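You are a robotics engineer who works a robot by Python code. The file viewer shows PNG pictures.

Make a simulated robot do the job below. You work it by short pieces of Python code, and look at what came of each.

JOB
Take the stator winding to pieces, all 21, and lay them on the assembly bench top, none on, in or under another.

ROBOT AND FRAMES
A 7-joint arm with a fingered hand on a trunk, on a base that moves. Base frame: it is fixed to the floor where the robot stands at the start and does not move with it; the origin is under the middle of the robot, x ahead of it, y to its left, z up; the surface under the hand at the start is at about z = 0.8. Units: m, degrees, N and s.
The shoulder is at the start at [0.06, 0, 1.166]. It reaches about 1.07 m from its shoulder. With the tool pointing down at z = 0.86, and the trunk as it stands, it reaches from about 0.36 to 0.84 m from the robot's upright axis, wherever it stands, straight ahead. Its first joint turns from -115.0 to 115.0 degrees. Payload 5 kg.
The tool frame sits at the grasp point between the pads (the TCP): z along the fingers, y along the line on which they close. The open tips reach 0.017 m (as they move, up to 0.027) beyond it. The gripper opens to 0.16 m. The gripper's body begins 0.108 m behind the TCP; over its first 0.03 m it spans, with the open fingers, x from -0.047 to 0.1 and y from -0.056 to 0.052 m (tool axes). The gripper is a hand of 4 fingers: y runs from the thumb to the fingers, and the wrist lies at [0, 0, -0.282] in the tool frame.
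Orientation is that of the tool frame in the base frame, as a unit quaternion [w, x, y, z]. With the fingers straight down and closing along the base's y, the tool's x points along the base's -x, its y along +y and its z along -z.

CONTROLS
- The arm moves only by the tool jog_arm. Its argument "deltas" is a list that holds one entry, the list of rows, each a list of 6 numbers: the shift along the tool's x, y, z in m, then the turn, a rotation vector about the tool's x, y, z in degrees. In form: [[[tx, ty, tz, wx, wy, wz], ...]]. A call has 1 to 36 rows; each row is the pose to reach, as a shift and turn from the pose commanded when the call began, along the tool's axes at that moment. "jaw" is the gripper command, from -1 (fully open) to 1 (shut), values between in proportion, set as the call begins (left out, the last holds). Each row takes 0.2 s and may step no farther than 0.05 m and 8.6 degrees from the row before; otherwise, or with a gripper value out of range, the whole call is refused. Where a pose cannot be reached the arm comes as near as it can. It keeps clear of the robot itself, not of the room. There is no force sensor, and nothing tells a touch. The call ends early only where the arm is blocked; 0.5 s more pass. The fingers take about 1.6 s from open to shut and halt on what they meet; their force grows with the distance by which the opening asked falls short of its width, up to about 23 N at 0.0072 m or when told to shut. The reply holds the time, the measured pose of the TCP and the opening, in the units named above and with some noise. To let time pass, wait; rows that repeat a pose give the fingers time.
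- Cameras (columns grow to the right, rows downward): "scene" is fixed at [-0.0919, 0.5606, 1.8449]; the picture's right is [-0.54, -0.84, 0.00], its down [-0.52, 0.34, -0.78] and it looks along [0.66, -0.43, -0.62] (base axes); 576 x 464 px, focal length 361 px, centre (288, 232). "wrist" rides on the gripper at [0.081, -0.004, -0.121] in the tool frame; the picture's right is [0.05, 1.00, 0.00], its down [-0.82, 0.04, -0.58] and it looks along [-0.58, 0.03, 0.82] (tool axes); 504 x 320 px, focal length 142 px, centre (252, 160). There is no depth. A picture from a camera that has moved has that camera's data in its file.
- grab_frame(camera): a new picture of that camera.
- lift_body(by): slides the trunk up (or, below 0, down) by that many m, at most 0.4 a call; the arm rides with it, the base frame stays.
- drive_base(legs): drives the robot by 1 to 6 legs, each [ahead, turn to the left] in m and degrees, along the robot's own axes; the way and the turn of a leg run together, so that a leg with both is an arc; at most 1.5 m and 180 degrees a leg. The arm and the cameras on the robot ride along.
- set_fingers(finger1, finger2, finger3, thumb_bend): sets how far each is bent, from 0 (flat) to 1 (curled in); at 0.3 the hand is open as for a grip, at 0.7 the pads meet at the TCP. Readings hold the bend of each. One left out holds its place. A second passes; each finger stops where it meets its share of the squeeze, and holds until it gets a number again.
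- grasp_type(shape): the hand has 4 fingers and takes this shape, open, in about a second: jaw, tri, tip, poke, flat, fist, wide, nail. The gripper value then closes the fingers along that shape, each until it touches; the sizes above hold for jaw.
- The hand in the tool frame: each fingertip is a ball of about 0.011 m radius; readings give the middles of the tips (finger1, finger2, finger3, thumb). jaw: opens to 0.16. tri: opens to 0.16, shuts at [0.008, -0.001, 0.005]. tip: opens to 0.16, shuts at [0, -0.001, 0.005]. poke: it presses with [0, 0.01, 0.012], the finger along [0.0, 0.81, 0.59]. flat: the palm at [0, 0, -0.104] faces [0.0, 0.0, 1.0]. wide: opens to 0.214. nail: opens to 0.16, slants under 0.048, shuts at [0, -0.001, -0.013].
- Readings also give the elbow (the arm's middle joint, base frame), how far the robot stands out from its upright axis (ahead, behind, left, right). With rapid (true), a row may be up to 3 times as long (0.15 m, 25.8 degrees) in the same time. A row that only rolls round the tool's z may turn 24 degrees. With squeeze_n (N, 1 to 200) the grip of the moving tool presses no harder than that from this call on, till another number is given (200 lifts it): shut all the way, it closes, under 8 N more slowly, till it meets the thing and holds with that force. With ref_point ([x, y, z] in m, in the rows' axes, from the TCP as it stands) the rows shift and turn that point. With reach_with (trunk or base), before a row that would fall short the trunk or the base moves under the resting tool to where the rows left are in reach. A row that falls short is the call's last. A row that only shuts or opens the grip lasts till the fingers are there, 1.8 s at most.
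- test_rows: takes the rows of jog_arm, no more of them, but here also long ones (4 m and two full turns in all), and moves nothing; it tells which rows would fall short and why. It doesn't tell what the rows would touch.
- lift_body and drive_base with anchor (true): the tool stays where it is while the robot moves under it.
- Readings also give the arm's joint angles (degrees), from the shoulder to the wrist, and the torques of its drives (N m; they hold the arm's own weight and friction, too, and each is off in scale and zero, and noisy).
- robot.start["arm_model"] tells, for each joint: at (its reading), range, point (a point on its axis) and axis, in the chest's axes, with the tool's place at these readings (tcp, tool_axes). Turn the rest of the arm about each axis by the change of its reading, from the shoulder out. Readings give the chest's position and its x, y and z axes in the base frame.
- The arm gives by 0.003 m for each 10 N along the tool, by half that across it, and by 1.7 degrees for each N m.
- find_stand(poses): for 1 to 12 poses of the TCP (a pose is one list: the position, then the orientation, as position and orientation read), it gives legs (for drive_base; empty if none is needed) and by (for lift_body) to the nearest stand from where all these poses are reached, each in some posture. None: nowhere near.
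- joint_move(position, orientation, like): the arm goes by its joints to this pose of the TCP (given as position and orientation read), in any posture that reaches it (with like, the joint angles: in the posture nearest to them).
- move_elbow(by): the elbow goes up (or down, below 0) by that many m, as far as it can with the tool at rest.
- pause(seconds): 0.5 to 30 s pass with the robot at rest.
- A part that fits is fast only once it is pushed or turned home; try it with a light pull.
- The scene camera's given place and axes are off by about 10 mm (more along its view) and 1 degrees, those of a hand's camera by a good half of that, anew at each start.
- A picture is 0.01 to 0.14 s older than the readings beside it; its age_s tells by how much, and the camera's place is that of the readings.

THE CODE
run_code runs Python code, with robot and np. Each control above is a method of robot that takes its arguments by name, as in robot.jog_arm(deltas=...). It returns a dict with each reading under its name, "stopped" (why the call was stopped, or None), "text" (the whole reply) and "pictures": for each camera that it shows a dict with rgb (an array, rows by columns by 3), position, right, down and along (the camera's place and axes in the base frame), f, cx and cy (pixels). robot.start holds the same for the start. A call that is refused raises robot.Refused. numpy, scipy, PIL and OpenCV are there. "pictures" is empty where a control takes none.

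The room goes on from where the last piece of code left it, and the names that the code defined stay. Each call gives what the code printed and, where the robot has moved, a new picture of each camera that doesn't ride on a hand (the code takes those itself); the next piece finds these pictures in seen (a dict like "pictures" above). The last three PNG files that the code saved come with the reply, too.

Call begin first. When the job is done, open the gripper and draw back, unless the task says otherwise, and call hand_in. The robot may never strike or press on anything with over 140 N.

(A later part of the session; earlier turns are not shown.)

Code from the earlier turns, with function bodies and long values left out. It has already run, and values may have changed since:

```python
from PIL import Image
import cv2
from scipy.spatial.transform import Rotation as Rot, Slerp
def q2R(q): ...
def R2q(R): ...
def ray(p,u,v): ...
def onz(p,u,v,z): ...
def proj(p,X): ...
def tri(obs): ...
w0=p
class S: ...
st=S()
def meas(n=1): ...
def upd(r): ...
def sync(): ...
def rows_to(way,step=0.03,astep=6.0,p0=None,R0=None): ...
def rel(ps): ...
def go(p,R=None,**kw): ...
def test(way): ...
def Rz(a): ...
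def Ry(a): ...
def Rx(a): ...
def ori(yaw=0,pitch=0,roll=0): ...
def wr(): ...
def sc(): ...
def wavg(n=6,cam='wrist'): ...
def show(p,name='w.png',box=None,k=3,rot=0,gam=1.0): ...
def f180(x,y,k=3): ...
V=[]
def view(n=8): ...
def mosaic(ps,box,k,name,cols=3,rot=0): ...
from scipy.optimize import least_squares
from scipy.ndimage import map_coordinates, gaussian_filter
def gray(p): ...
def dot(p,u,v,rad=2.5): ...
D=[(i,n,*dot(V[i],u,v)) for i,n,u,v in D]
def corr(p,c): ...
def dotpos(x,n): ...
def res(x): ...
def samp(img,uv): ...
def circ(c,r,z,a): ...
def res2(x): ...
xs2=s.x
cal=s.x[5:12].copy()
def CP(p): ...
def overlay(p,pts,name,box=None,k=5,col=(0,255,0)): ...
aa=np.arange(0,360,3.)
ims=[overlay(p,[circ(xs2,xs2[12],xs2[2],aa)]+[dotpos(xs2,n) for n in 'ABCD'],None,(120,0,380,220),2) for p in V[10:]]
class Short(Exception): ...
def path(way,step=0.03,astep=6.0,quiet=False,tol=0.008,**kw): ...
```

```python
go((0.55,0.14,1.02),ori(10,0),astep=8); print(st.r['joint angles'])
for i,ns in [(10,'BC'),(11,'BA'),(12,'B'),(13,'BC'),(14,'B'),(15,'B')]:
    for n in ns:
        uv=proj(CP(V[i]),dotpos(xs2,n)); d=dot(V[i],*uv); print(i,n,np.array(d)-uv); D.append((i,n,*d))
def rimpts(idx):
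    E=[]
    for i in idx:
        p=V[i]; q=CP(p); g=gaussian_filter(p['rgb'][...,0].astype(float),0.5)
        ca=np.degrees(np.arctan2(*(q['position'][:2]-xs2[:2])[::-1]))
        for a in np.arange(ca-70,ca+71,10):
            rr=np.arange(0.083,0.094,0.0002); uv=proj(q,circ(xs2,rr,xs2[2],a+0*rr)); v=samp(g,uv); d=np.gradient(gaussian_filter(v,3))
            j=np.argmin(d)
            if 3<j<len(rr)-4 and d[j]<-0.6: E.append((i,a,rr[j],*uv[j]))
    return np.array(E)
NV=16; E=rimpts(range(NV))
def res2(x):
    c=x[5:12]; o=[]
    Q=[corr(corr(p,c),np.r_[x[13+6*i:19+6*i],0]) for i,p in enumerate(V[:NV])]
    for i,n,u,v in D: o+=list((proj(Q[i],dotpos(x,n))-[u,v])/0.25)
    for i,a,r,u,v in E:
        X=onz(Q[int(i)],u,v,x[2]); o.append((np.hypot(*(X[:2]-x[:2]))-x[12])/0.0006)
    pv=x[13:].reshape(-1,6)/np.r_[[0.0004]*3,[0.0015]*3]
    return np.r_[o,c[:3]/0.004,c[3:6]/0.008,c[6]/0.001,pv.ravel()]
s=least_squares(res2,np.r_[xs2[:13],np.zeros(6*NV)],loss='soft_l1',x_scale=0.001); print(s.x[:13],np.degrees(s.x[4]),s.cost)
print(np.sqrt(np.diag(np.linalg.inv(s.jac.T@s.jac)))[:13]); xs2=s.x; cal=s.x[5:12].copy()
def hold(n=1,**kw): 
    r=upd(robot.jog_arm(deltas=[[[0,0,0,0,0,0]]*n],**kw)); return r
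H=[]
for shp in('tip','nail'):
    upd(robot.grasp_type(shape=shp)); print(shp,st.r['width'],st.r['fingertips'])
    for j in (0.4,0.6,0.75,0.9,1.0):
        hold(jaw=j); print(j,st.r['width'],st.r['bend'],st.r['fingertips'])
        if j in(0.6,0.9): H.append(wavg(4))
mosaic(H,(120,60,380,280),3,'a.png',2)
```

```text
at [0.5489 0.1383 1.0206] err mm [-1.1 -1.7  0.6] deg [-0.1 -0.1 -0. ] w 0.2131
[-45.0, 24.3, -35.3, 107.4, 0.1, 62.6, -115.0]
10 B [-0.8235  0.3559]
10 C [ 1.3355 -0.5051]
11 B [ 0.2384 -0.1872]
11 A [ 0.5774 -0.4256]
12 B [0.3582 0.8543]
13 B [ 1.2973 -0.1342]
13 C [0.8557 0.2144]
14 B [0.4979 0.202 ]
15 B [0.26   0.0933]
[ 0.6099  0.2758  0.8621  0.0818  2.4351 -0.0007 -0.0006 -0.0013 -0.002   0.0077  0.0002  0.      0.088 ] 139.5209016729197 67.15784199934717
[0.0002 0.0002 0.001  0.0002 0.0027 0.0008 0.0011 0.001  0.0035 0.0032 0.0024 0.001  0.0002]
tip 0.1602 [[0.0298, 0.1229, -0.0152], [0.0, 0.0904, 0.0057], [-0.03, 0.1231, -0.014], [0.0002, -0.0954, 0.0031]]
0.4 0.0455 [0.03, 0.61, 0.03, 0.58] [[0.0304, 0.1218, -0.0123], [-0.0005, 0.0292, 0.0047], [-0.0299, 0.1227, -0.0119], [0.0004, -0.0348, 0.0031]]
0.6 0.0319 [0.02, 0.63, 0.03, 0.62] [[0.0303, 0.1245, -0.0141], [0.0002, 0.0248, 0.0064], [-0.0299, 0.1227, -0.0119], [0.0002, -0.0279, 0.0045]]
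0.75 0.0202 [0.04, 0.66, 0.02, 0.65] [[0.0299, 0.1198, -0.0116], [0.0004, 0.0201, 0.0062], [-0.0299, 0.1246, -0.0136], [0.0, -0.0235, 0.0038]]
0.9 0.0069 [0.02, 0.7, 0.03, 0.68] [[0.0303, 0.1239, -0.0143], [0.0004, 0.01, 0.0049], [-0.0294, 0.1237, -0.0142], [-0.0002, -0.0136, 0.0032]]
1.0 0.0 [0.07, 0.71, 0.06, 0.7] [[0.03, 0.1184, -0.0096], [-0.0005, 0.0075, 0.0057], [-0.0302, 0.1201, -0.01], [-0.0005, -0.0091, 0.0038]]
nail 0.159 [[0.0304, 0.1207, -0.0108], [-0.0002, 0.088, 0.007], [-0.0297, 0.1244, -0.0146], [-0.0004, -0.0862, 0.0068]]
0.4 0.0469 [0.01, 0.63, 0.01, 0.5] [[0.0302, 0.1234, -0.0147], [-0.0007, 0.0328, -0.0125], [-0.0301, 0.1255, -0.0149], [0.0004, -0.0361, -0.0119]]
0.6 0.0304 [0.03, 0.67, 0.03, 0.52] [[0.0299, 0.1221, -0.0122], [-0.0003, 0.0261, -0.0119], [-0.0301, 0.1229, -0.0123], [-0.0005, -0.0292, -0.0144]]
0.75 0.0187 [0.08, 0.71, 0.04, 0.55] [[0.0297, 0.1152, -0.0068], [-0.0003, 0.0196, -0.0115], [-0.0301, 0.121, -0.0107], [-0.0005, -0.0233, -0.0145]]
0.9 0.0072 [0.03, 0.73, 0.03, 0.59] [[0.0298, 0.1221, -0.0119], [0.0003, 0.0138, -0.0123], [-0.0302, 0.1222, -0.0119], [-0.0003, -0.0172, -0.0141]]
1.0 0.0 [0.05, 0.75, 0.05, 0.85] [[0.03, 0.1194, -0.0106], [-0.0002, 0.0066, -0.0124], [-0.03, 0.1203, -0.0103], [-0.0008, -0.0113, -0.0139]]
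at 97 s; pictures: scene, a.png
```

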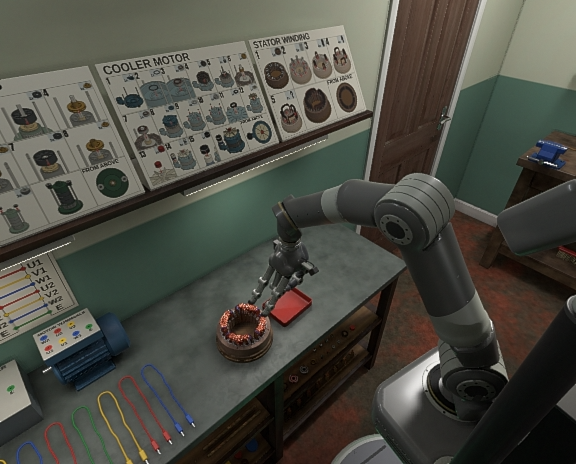

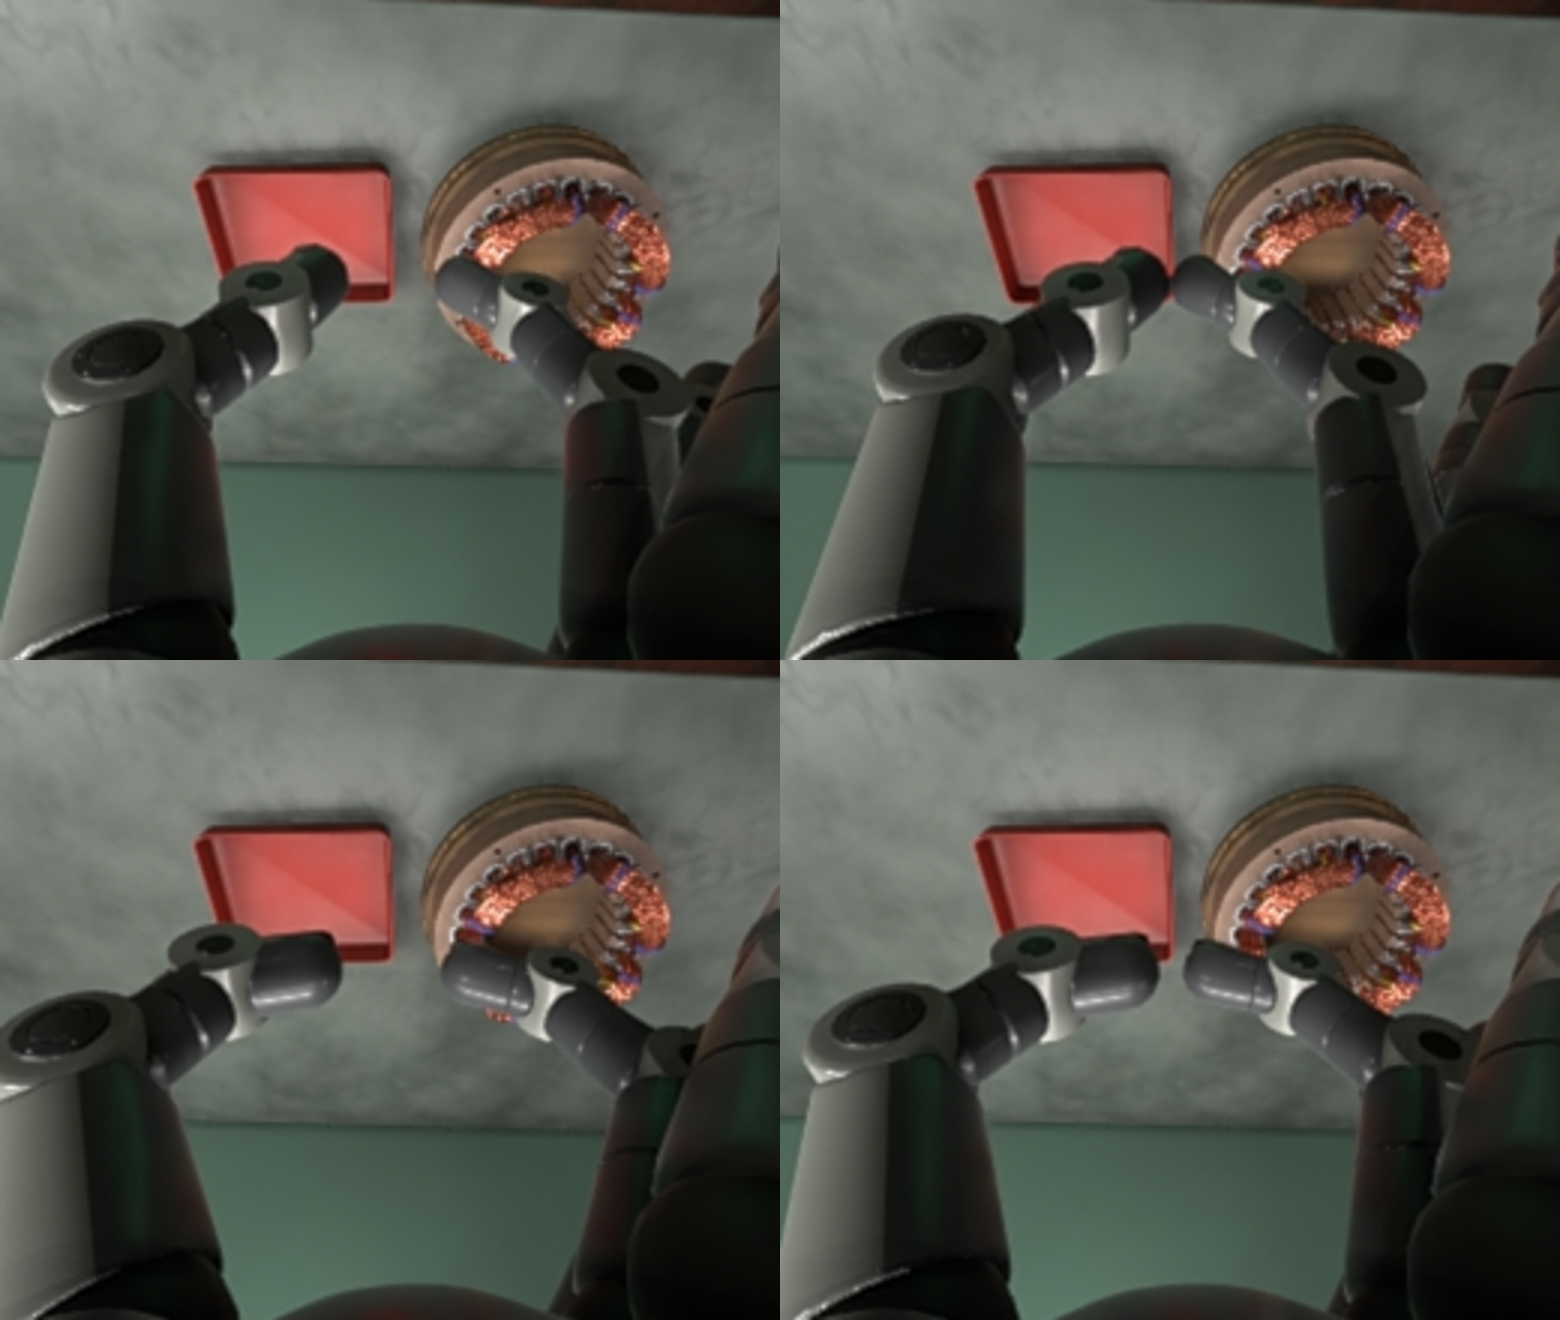

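```python
C=xs2[:2].copy(); ZT=xs2[2]
def VP(i): return corr(CP(V[i]),np.r_[xs2[13+6*i:19+6*i],0]) if i<NV else CP(V[i])
def rect(q,c,z,half=0.1,n=600,halfy=None):
    # picture: up=+x, left=+y
    hy=half if halfy is None else halfy; m=int(n*hy/half)
    xs_=c[0]+np.linspace(half,-half,n); ys_=c[1]+np.linspace(hy,-hy,m)
    X=np.stack(list(np.meshgrid(xs_,ys_,indexing='ij'))+[np.full((n,m),z)],-1)
    uv=proj(q,X).astype(np.float32)-0.5
    out=cv2.remap(q['rgb'],uv[...,0],uv[...,1],cv2.INTER_CUBIC); out[((X-q['position'])@q['along'])<0.01]=0
    return out
def rings(im,half,rs,angs=()):
    im=im.copy(); n=im.shape[0]; k=n/(2*half)
    for r_ in rs:
        for a in np.radians(np.arange(0,360,2)): cv2.circle(im,(int(n/2-k*r_*np.sin(a)),int(n/2-k*r_*np.cos(a))),0,(0,255,0),-1)
    for a in np.radians(angs):
        for r_ in np.arange(0.03,0.09,0.002): cv2.circle(im,(int(n/2-k*r_*np.sin(a)),int(n/2-k*r_*np.cos(a))),0,(0,255,255),-1)
    return im
# height of the coil tops by agreement of the blue ties
def blue(im): a=im.astype(float); return np.clip(a[...,2]-np.maximum(a[...,0],a[...,1])-10,0,None)
for z in np.arange(0.875,0.905,0.003):
    B=np.array([blue(rect(VP(i),C,z,0.09,300)) for i in (1,2,4,5,6,7,8,9,10,11)]); print(round(z,3),round((B.mean(0)**2).sum()/(B**2).mean(0).sum(),3),end='; ')
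ims=[rings(np.mean([rect(VP(i),C,z,0.1,800) for i in (1,2,4,5,6,7,8,9)],0).astype(np.uint8),0.1,[0.05,0.06,0.07],np.arange(0,360,45)) for z in(0.866,0.89)]
Image.fromarray(np.hstack(ims)).save('a.png')
```

```text
0.875 0.146; 0.878 0.159; 0.881 0.178; 0.884 0.215; 0.887 0.299; 0.89 0.487; 0.893 0.593; 0.896 0.352; 0.899 0.222; 0.902 0.169; 0.905 0.144;
at 97 s; pictures: a.png
```

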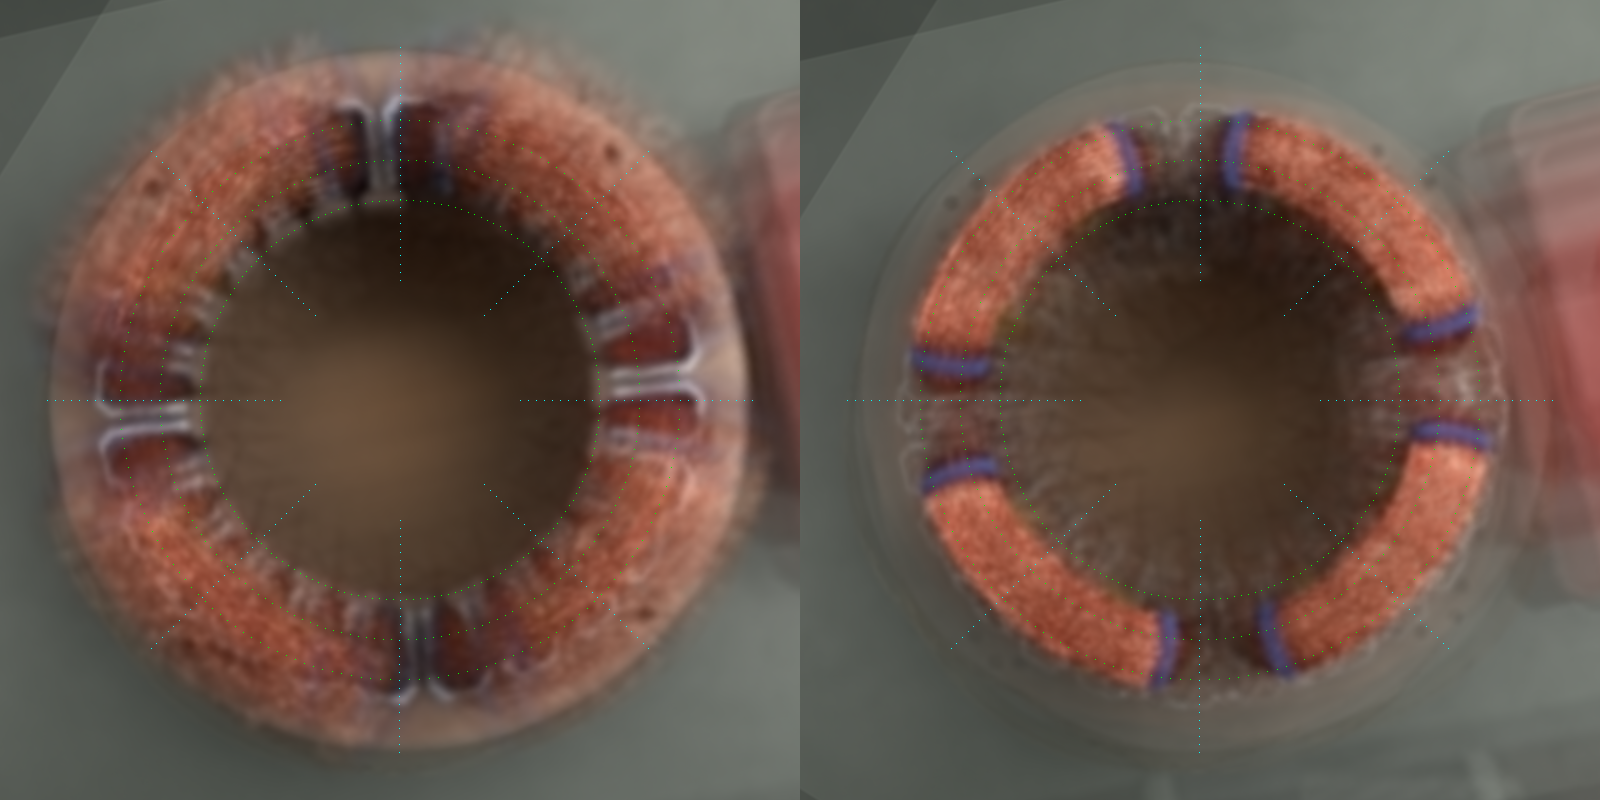

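```python
upd(robot.grasp_type(shape='wide')); hold(jaw=-1)
def pol(r,a,z): return np.array([C[0]+r*np.cos(np.radians(a)),C[1]+r*np.sin(np.radians(a)),z])
way=[(pol(0.06,229.5,1.0),ori(30,20)),(pol(0.03,229.5,0.96),ori(49.5,45)),(pol(0.02,229.5,0.935),ori(49.5,50))]
print(test(way))
```

```text
every row is in reach
fingertips at the last pose, as now bent (base frame): [[0.486, 0.315, 0.92], [0.499, 0.331, 0.943], [0.513, 0.345, 0.966], [0.677, 0.174, 0.946]]
at 98 s; pictures: scene
```

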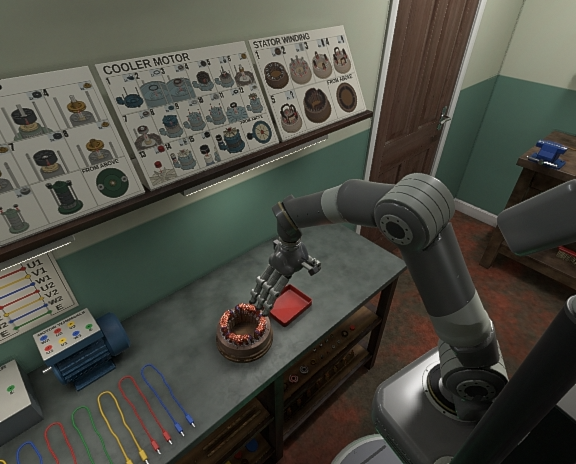

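```python
path(way); pS=view(); show(pS,'a.png',box=(110,20,400,230),k=5,rot=180); print(pS['position'])
def unwrap(q,r,a0,a1,z0,z1,k=8000):
    aa=np.linspace(a0,a1,int(abs(np.radians(a1-a0))*r*k)); zz=np.linspace(z1,z0,int((z1-z0)*k))
    A,Z=np.meshgrid(aa,zz); X=circ(C,r,Z,A); uv=proj(q,X).astype(np.float32)-.5
    im=cv2.remap(q['rgb'],uv[...,0],uv[...,1],cv2.INTER_CUBIC)
    for z in np.arange(np.ceil(z0*200)/200,z1,0.005):
        y=int((z1-z)*k); im[min(y,im.shape[0]-1),::6]=(0,255,0); cv2.putText(im,'%.3f'%z,(0,y),0,0.4,(255,255,0))
    return im
Image.fromarray(unwrap(CP(pS),0.072,185,275,0.85,0.91,12000)).save('b.png')
```

```text
at [0.5944 0.2582 0.9348] err mm [-2.5 -2.4 -0.2] deg [-0.1  0.1  0.2] w 0.2136
[0.5033 0.148  0.9519]
at 103 s; pictures: scene, a.png, b.png
```

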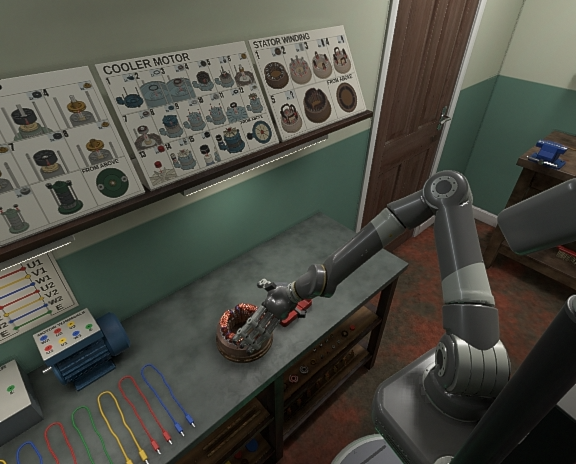

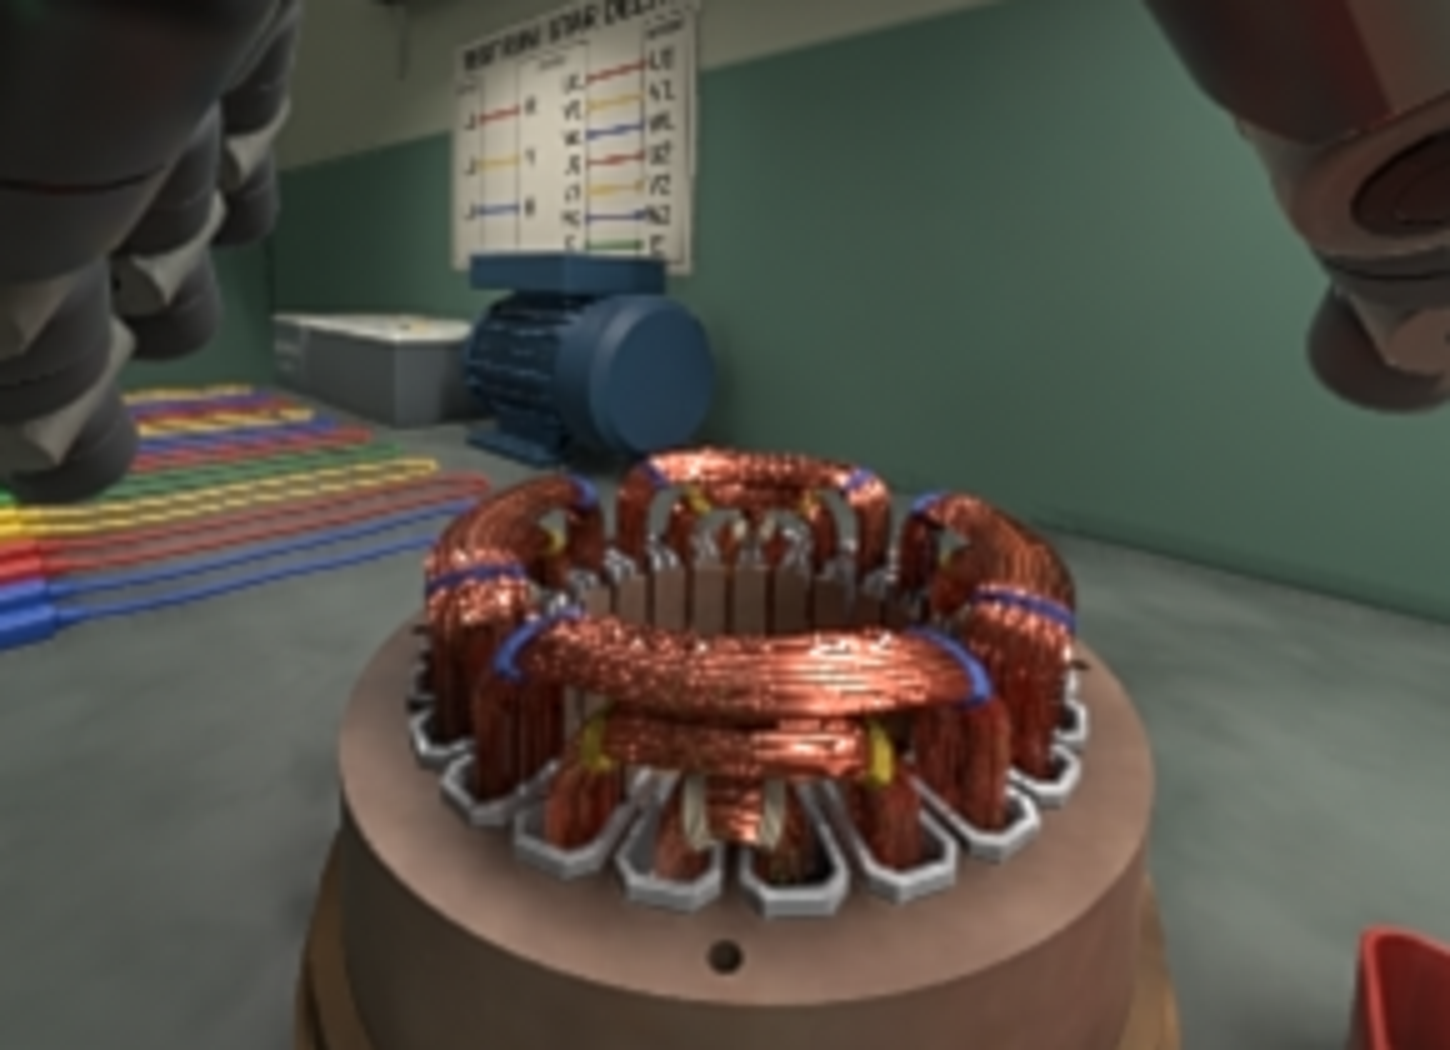

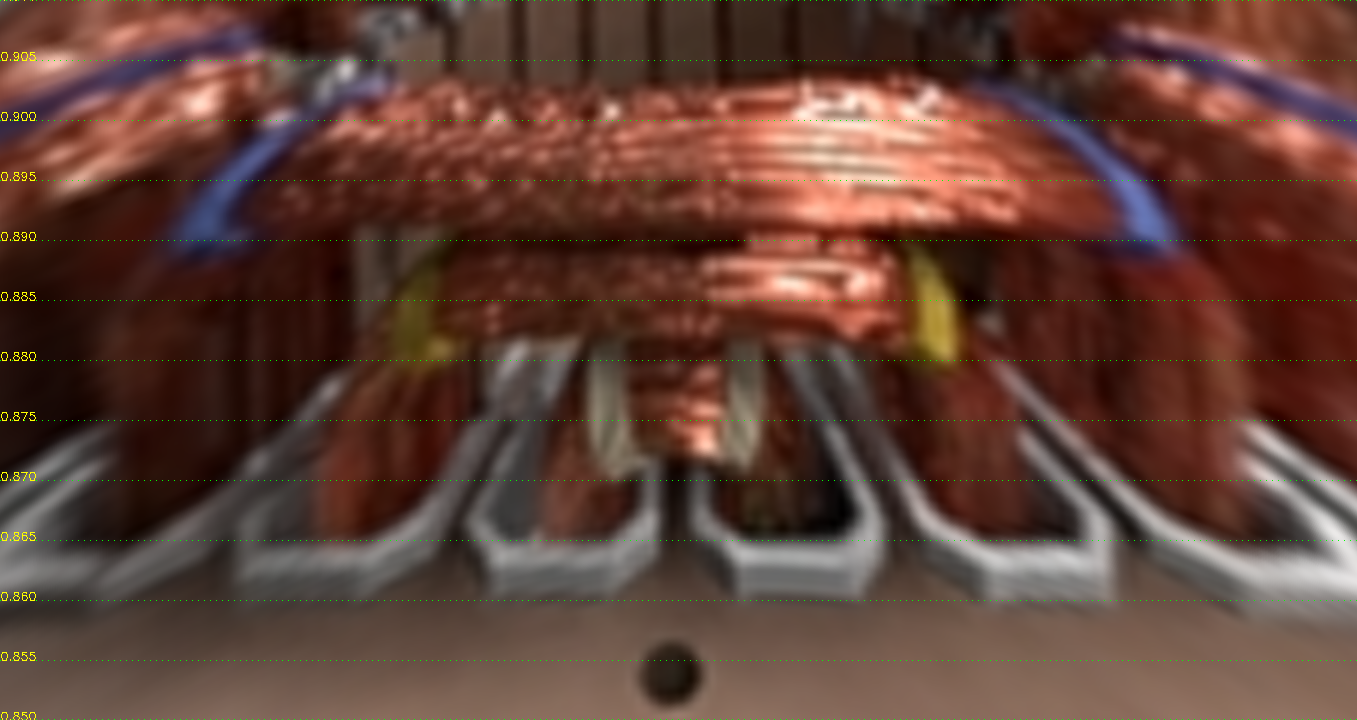

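```python
def fine(p,R=None,n=3,tolp=0.0005,tola=0.25,quiet=False):
    R=st.cR.copy() if R is None else R
    for i in range(n):
        sync(); e=st.cp-p; ea=np.degrees(Rot.from_matrix(st.cR@R.T).as_rotvec())
        if np.abs(e).max()<tolp and np.abs(ea).max()<tola: break
        go(p,R,quiet=True,step=0.01,astep=3)
    if not quiet: print('fine err mm',((st.p-p)*1000).round(1),np.degrees(Rot.from_matrix(st.R@R.T).as_rotvec()).round(1))
def jaw_for(w): return float(1-2*w/0.16)
path([(pol(0.04,229.5,0.98),ori(49.5,40)),(pol(0.0625,139.5,0.98),ori(49.5,0))])
upd(robot.grasp_type(shape='tip')); hold(jaw=jaw_for(0.04))
T=[]
for i in range(8): upd(robot.pause(seconds=0.5)); T.append(st.r['fingertips'])
print(np.mean(T,0),np.std(T,0),st.r['width'])
fine(pol(0.0625+0.001,139.5,0.925),ori(49.5,0))
p=view(); tips=np.mean(T,0)
def ballpts(q,X,r=0.011):
    d=X-q['position']; d/=np.linalg.norm(d); a=np.cross(d,[0.3,0.2,1]); a/=np.linalg.norm(a); b=np.cross(d,a)
    t=np.radians(np.arange(0,360,10))[:,None]; return X+r*(np.cos(t)*a+np.sin(t)*b)
im=overlay(p,[ballpts(CP(p),st.p+st.R@tips[i]) for i in(1,3)]+[circ(C,0.088,ZT,aa),circ(C,0.072,0.893,aa),circ(C,0.053,0.893,aa)],'a.png',(100,40,360,240),5)
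```

```text
at [0.5599 0.315  0.9798] err mm [-2.5 -1.4 -0.2] deg [ 0.1  0.  -0.1] w 0.2136
[[ 0.0303  0.1194 -0.0105]
 [ 0.0001  0.0307  0.0063]
 [-0.0298  0.125  -0.0148]
 [-0.0005 -0.0332  0.004 ]] [[0.0001 0.0011 0.001 ]
 [0.     0.     0.    ]
 [0.     0.     0.    ]
 [0.     0.     0.    ]] 0.0402
fine err mm [-0.8  1.5  0.4] [0.2 0.1 0. ]
at 121 s; pictures: scene, a.png
```

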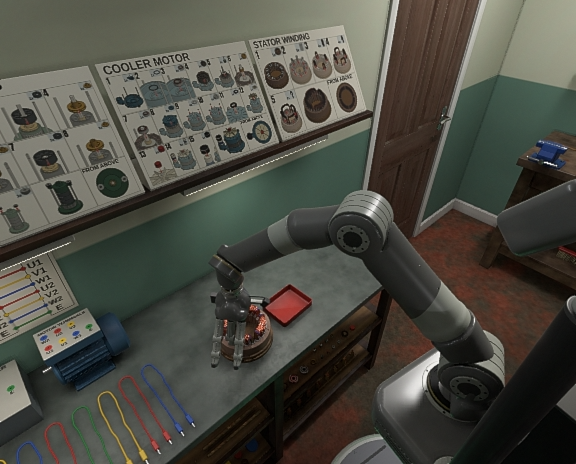

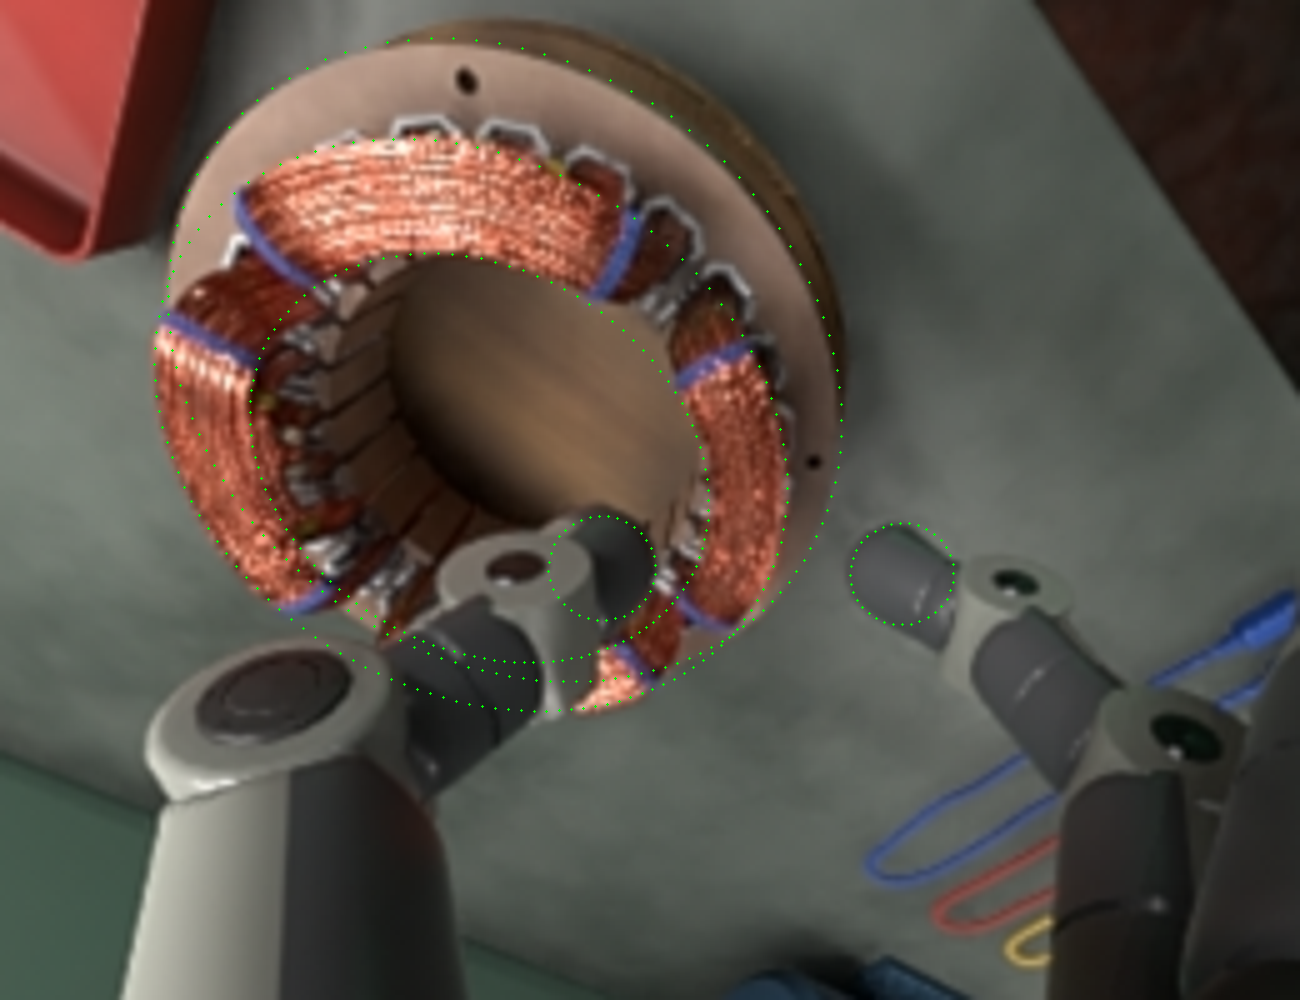

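```python
sync(); print((st.cp-pol(0.0635,139.5,0.925))*1000)
go(pol(0.0635,139.5,0.898),ori(49.5,0),step=0.008)
for i in range(4): upd(robot.pause(seconds=0.5)); print((st.p-st.cp)*1000)
p_a=view()
hold(3,jaw=1,squeeze_n=12); print(st.r['text'])
p_b=view()
go(st.cp+[0,0,0.008],step=0.002); print(st.r['text'])
p_c=view()
mosaic([p_a,p_b,p_c],(130,50,330,240),3,'a.png')
```

```text
[-0.9675  1.5869  0.4   ]
at [0.5625 0.3163 0.8985] err mm [ 0.9 -0.7  0.5] deg [-0.2 -0.4  0. ] w 0.0402
[ 0.7659 -0.8131  0.8   ]
[ 0.8659 -0.8131  0.8   ]
[ 0.8659 -0.8131  0.8   ]
[ 0.8659 -0.8131  0.8   ]
time: 128.8
position: [0.5626, 0.3162, 0.8984]
orientation: [0.002, -0.419, 0.908, -0.003]
width: 0.016
shape: tip
bend: [0.2, 0.67, 0.16, 0.66]
fingertips: [[0.0304, 0.1032, 0.0008], [-0.0001, 0.017, 0.0053], [-0.0291, 0.1049, -0.0003], [0.0002, -0.018, 0.0038]]
joint angles: [-33.2, 41.5, -1.1, 93.4, -13.4, 52.4, -121.4]
joint torques: [1.46, -23.85, 1.62, -7.43, 0.09, 0.05, 0.11]
elbow: [0.3005, 0.1537, 1.4306]
joints allow a turn about the tool's z of: [360.0, -70.0]
trunk travel left (down, up): [-0.775, 0.215]
robot x, y, heading: [0.002, 0.0008, 0.0]
stands out: [0.629, 0.302, 0.425, 0.345]
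chest position: [0.0002, 0.002, 1.1656]
chest axes: [[1.0, 0.0, -0.0002], [0.0, 1.0, -0.0002], [0.0002, 0.0002, 1.0]]
at [0.5611 0.3141 0.906 ] err mm [-0.5 -2.9  0. ] deg [-0.1 -0.3  0. ] w 0.016
time: 130.4
position: [0.5611, 0.3141, 0.906]
orientation: [0.002, -0.419, 0.908, -0.002]
width: 0.016
shape: tip
bend: [0.22, 0.67, 0.16, 0.66]
fingertips: [[0.0294, 0.101, 0.0033], [-0.0001, 0.017, 0.0053], [-0.0304, 0.1061, -0.001], [0.0002, -0.018, 0.0038]]
joint angles: [-33.0, 40.6, -1.0, 93.6, -13.7, 53.1, -121.7]
joint torques: [0.74, -22.78, 2.08, -7.06, 0.2, 0.3, 0.09]
elbow: [0.2959, 0.1539, 1.4323]
joints allow a turn about the tool's z of: [360.0, -70.0]
trunk travel left (down, up): [-0.775, 0.215]
robot x, y, heading: [0.002, 0.0008, 0.0]
stands out: [0.629, 0.302, 0.424, 0.345]
chest position: [0.0002, 0.002, 1.1656]
chest axes: [[1.0, 0.0, -0.0002], [0.0, 1.0, -0.0002], [0.0002, 0.0002, 1.0]]
at 131 s; pictures: scene, a.png
```

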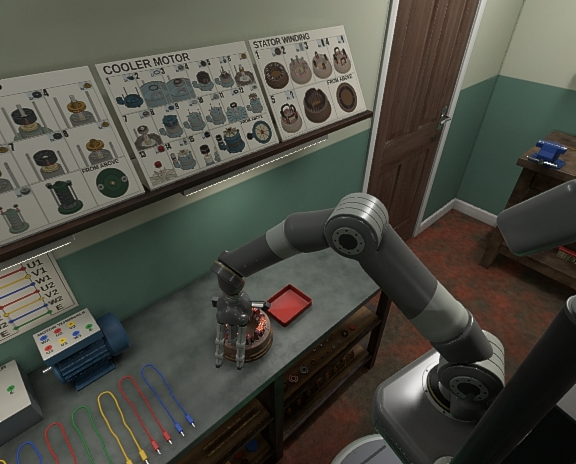

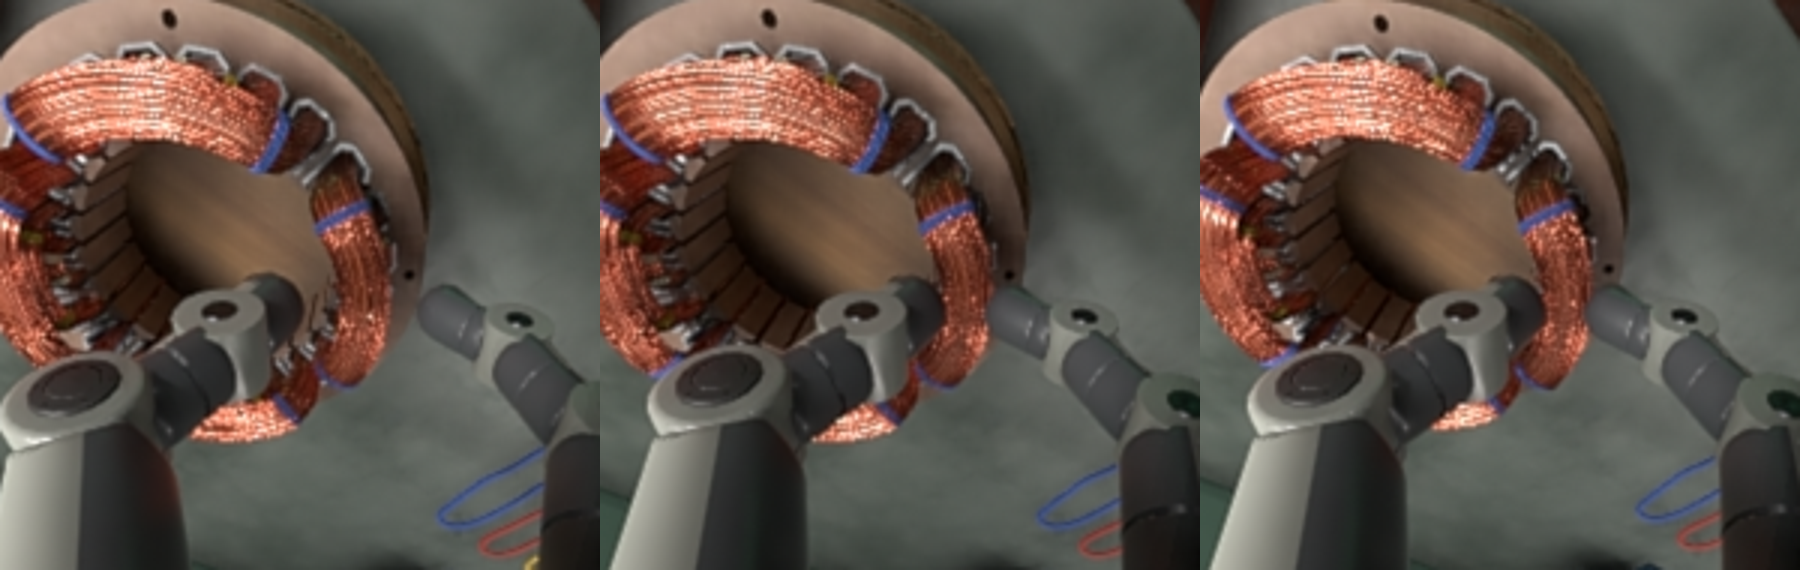

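```python
go(st.cp+[0,0,0.025],step=0.003); p_a=view()
go(st.cp+[0,0,0.025],step=0.003); p_b=view()
go(st.cp+[0,0,0.03],step=0.005); p_c=view()
mosaic([p_a,p_b,p_c],(130,30,330,220),3,'a.png')
s1=wavg(4,'scene'); show(s1,'b.png',box=(190,250,320,380),k=7)
```

```text
at [0.5611 0.3157 0.9316] err mm [-0.5 -1.3  0.6] deg [-0.2 -0.4  0. ] w 0.0158
at [0.561  0.316  0.9554] err mm [-0.6 -1.  -0.6] deg [-0.1 -0.3  0. ] w 0.0145
at [0.5603 0.3159 0.9853] err mm [-1.3 -1.1 -0.7] deg [-0.1 -0.3  0. ] w 0.0145
at 138 s; pictures: scene, a.png, b.png
```

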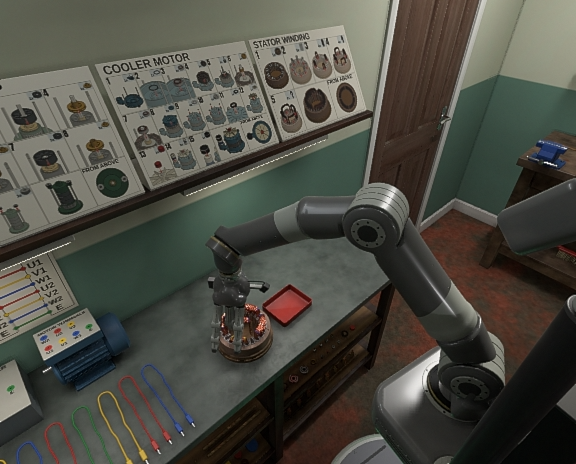

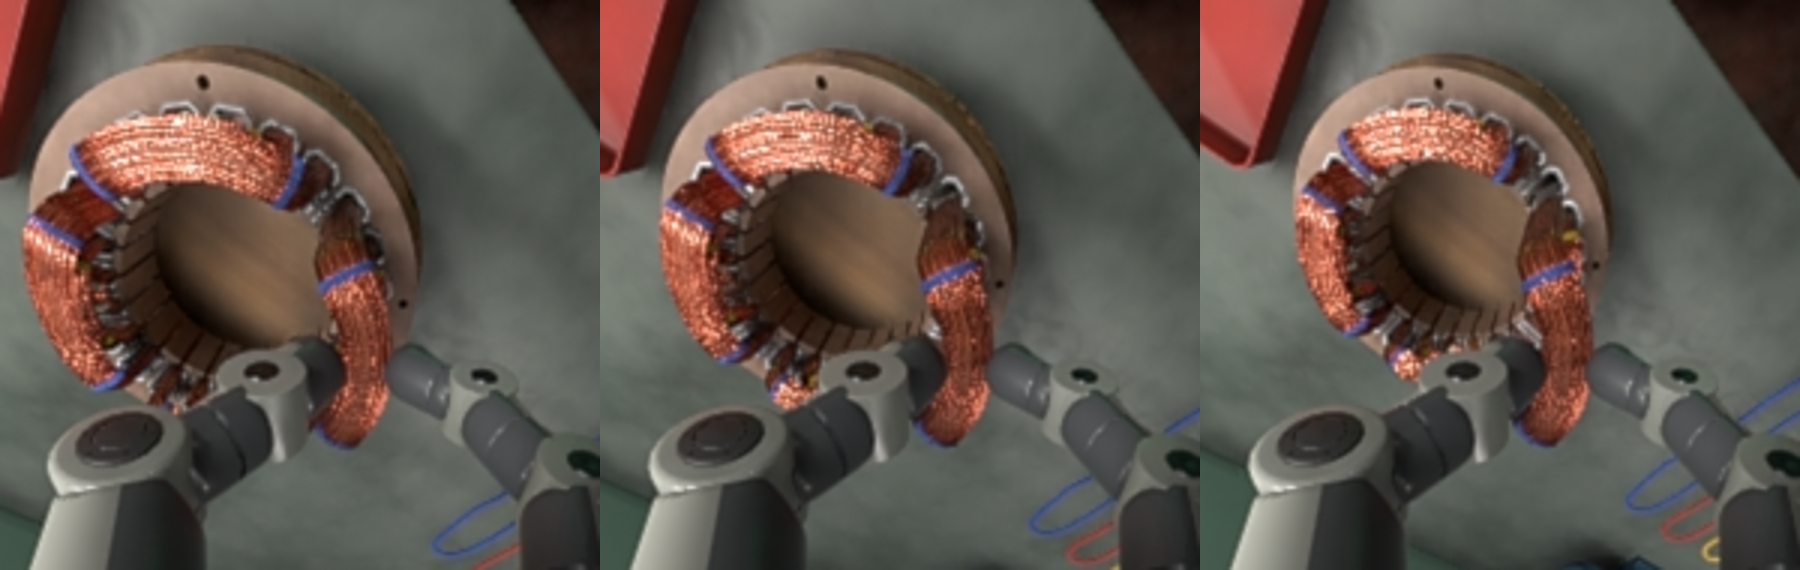

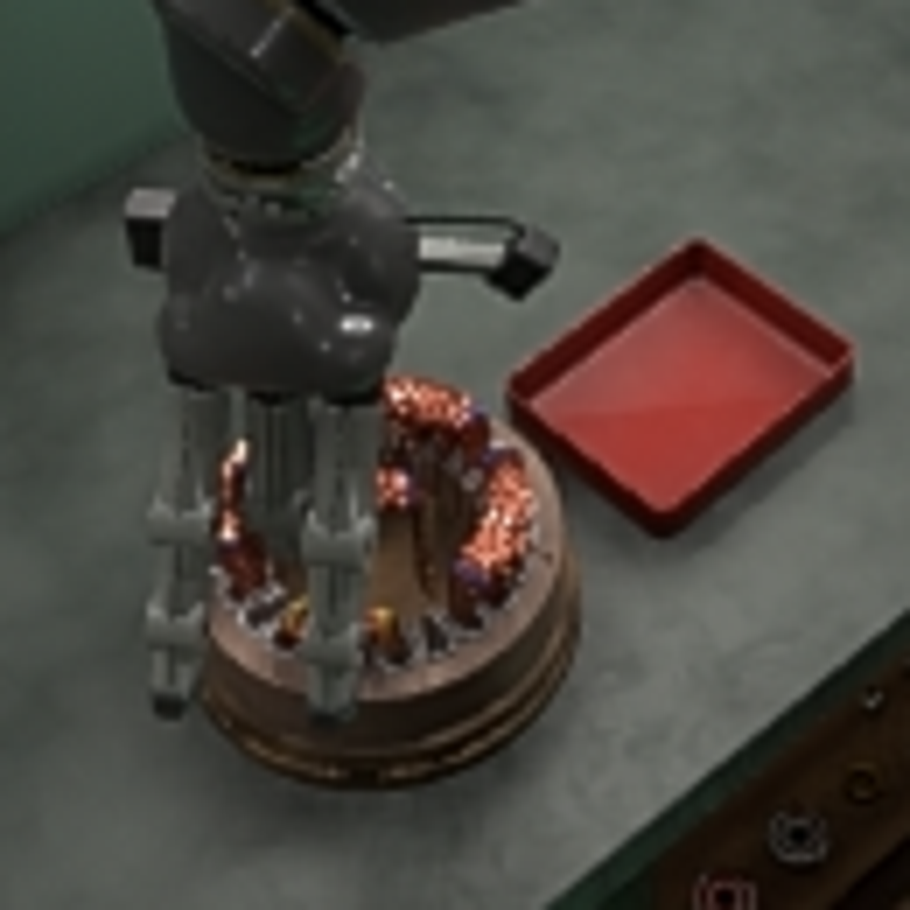

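```python
show(p_c,'a.png',box=(200,70,300,190),k=9,gam=0.7)
q=CP(p_c)
for L in (0.05,0.06,0.07,0.08): print(L,proj(q,p_c['tp']+p_c['tR']@np.array([0.038,-0.0135,0.005+L])))
def hp(im):
    g=im.astype(float).mean(2); return gaussian_filter(g,1.5)-gaussian_filter(g,8)
for c in [(0.56,0.03),(0.53,0.13),(0.56,0.45),(0.66,0.06)]:
    out=[]
    for z in np.arange(0.785,0.816,0.002):
        idx=[i for i in (0,10,11,12,13,14,15,4,5,6,7) if all(((proj(VP(i),np.array([c[0]+a,c[1]+b,0.8]))>[130,0])&(proj(VP(i),np.array([c[0]+a,c[1]+b,0.8]))<[370,140])).all() for a in(-.03,.03) for b in(-.03,.03))]
        if len(idx)<2: break
        B=np.array([hp(rect(VP(i),c,z,0.03,80)) for i in idx]); B/=B.std((1,2),keepdims=True); out.append((round((B.mean(0)**2).mean(),3),round(z,3)))
    print(c,idx,sorted(out)[::-1][:3])
q0=CP(w0); 
print('plug',tri([(VP(0),1186/3,157/3),(VP(5),862/3,617/3)]))
print('lead',tri([(VP(0),1033/3,492/3),(VP(5),606/3,616/3),(VP(4),840/3,628/3),(q0,1315/3,460/3)]))
```

```text
0.05 [241.8975 102.3491]
0.06 [242.308  100.3638]
0.07 [242.6821  98.5545]
0.08 [243.0245  96.8986]
(0.56, 0.03) [10, 14, 15] [(np.float64(0.841), np.float64(0.799)), (np.float64(0.84), np.float64(0.801)), (np.float64(0.835), np.float64(0.797))]
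(0.53, 0.13) [0, 10, 11, 14, 15] [(np.float64(0.766), np.float64(0.801)), (np.float64(0.762), np.float64(0.799)), (np.float64(0.756), np.float64(0.803))]
(0.56, 0.45) [0, 14] [(np.float64(0.59), np.float64(0.799)), (np.float64(0.587), np.float64(0.797)), (np.float64(0.579), np.float64(0.801))]
(0.66, 0.06) [0, 10, 11, 13, 15] [(np.float64(0.868), np.float64(0.805)), (np.float64(0.867), np.float64(0.803)), (np.float64(0.863), np.float64(0.801))]
plug (array([0.4195, 0.5258, 0.8068]), [array([0.0279, 0.0631]), array([ 0.031 , -0.0279])])
lead (array([0.6819, 0.5947, 0.7989]), [array([-0.5601, -0.3348]), array([-0.7462,  0.1796]), array([0.7335, 0.1154]), array([-0.092 , -0.0223])])
at 138 s; pictures: a.png
```

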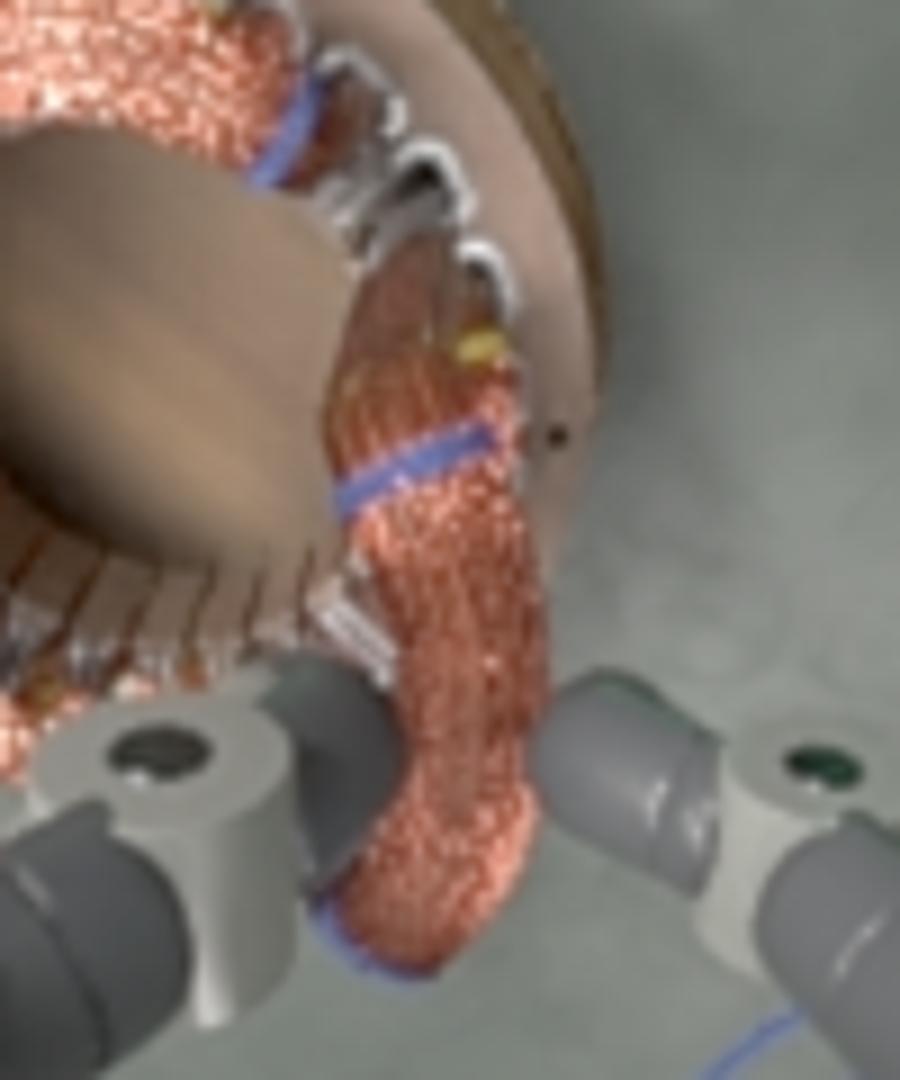

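```python
path([(st.cp+[0,0,0.025],None),((0.58,0.0,1.0),ori(10,0)),((0.56,-0.05,0.95),ori(-20,0))],step=0.015,astep=4)
p=view(); s1=wavg(8,'scene'); uv=proj(s1,st.p); print(uv)
b=(int(uv[0])-45,int(uv[1])-45,int(uv[0])+45,int(uv[1])+45); show(s1,'b.png',box=b,k=10,gam=0.7); print(b)
show(p,'a.png',box=(200,70,300,190),k=8,gam=0.7)
for L in(0,0.06,0.08): print([(proj(s1,st.p+st.R@np.array([x,-0.0135,0.005+L]))-b[:2])*10 for x in(0.038,-0.038)])
```

```text
at [ 0.5604 -0.0516  0.9528] err mm [ 0.4 -1.6  2.8] deg [-0.4 -0.3  0.1] w 0.0152
[334.4123 276.482 ]
(289, 231, 379, 321)
[array([527.3108, 537.6611]), array([454.7708, 383.0469])]
[array([511.9727, 656.4326]), array([442.1751, 501.0041])]
[array([507.0613, 694.4645]), array([438.1346, 538.8427])]
at 146 s; pictures: scene, b.png, a.png
```

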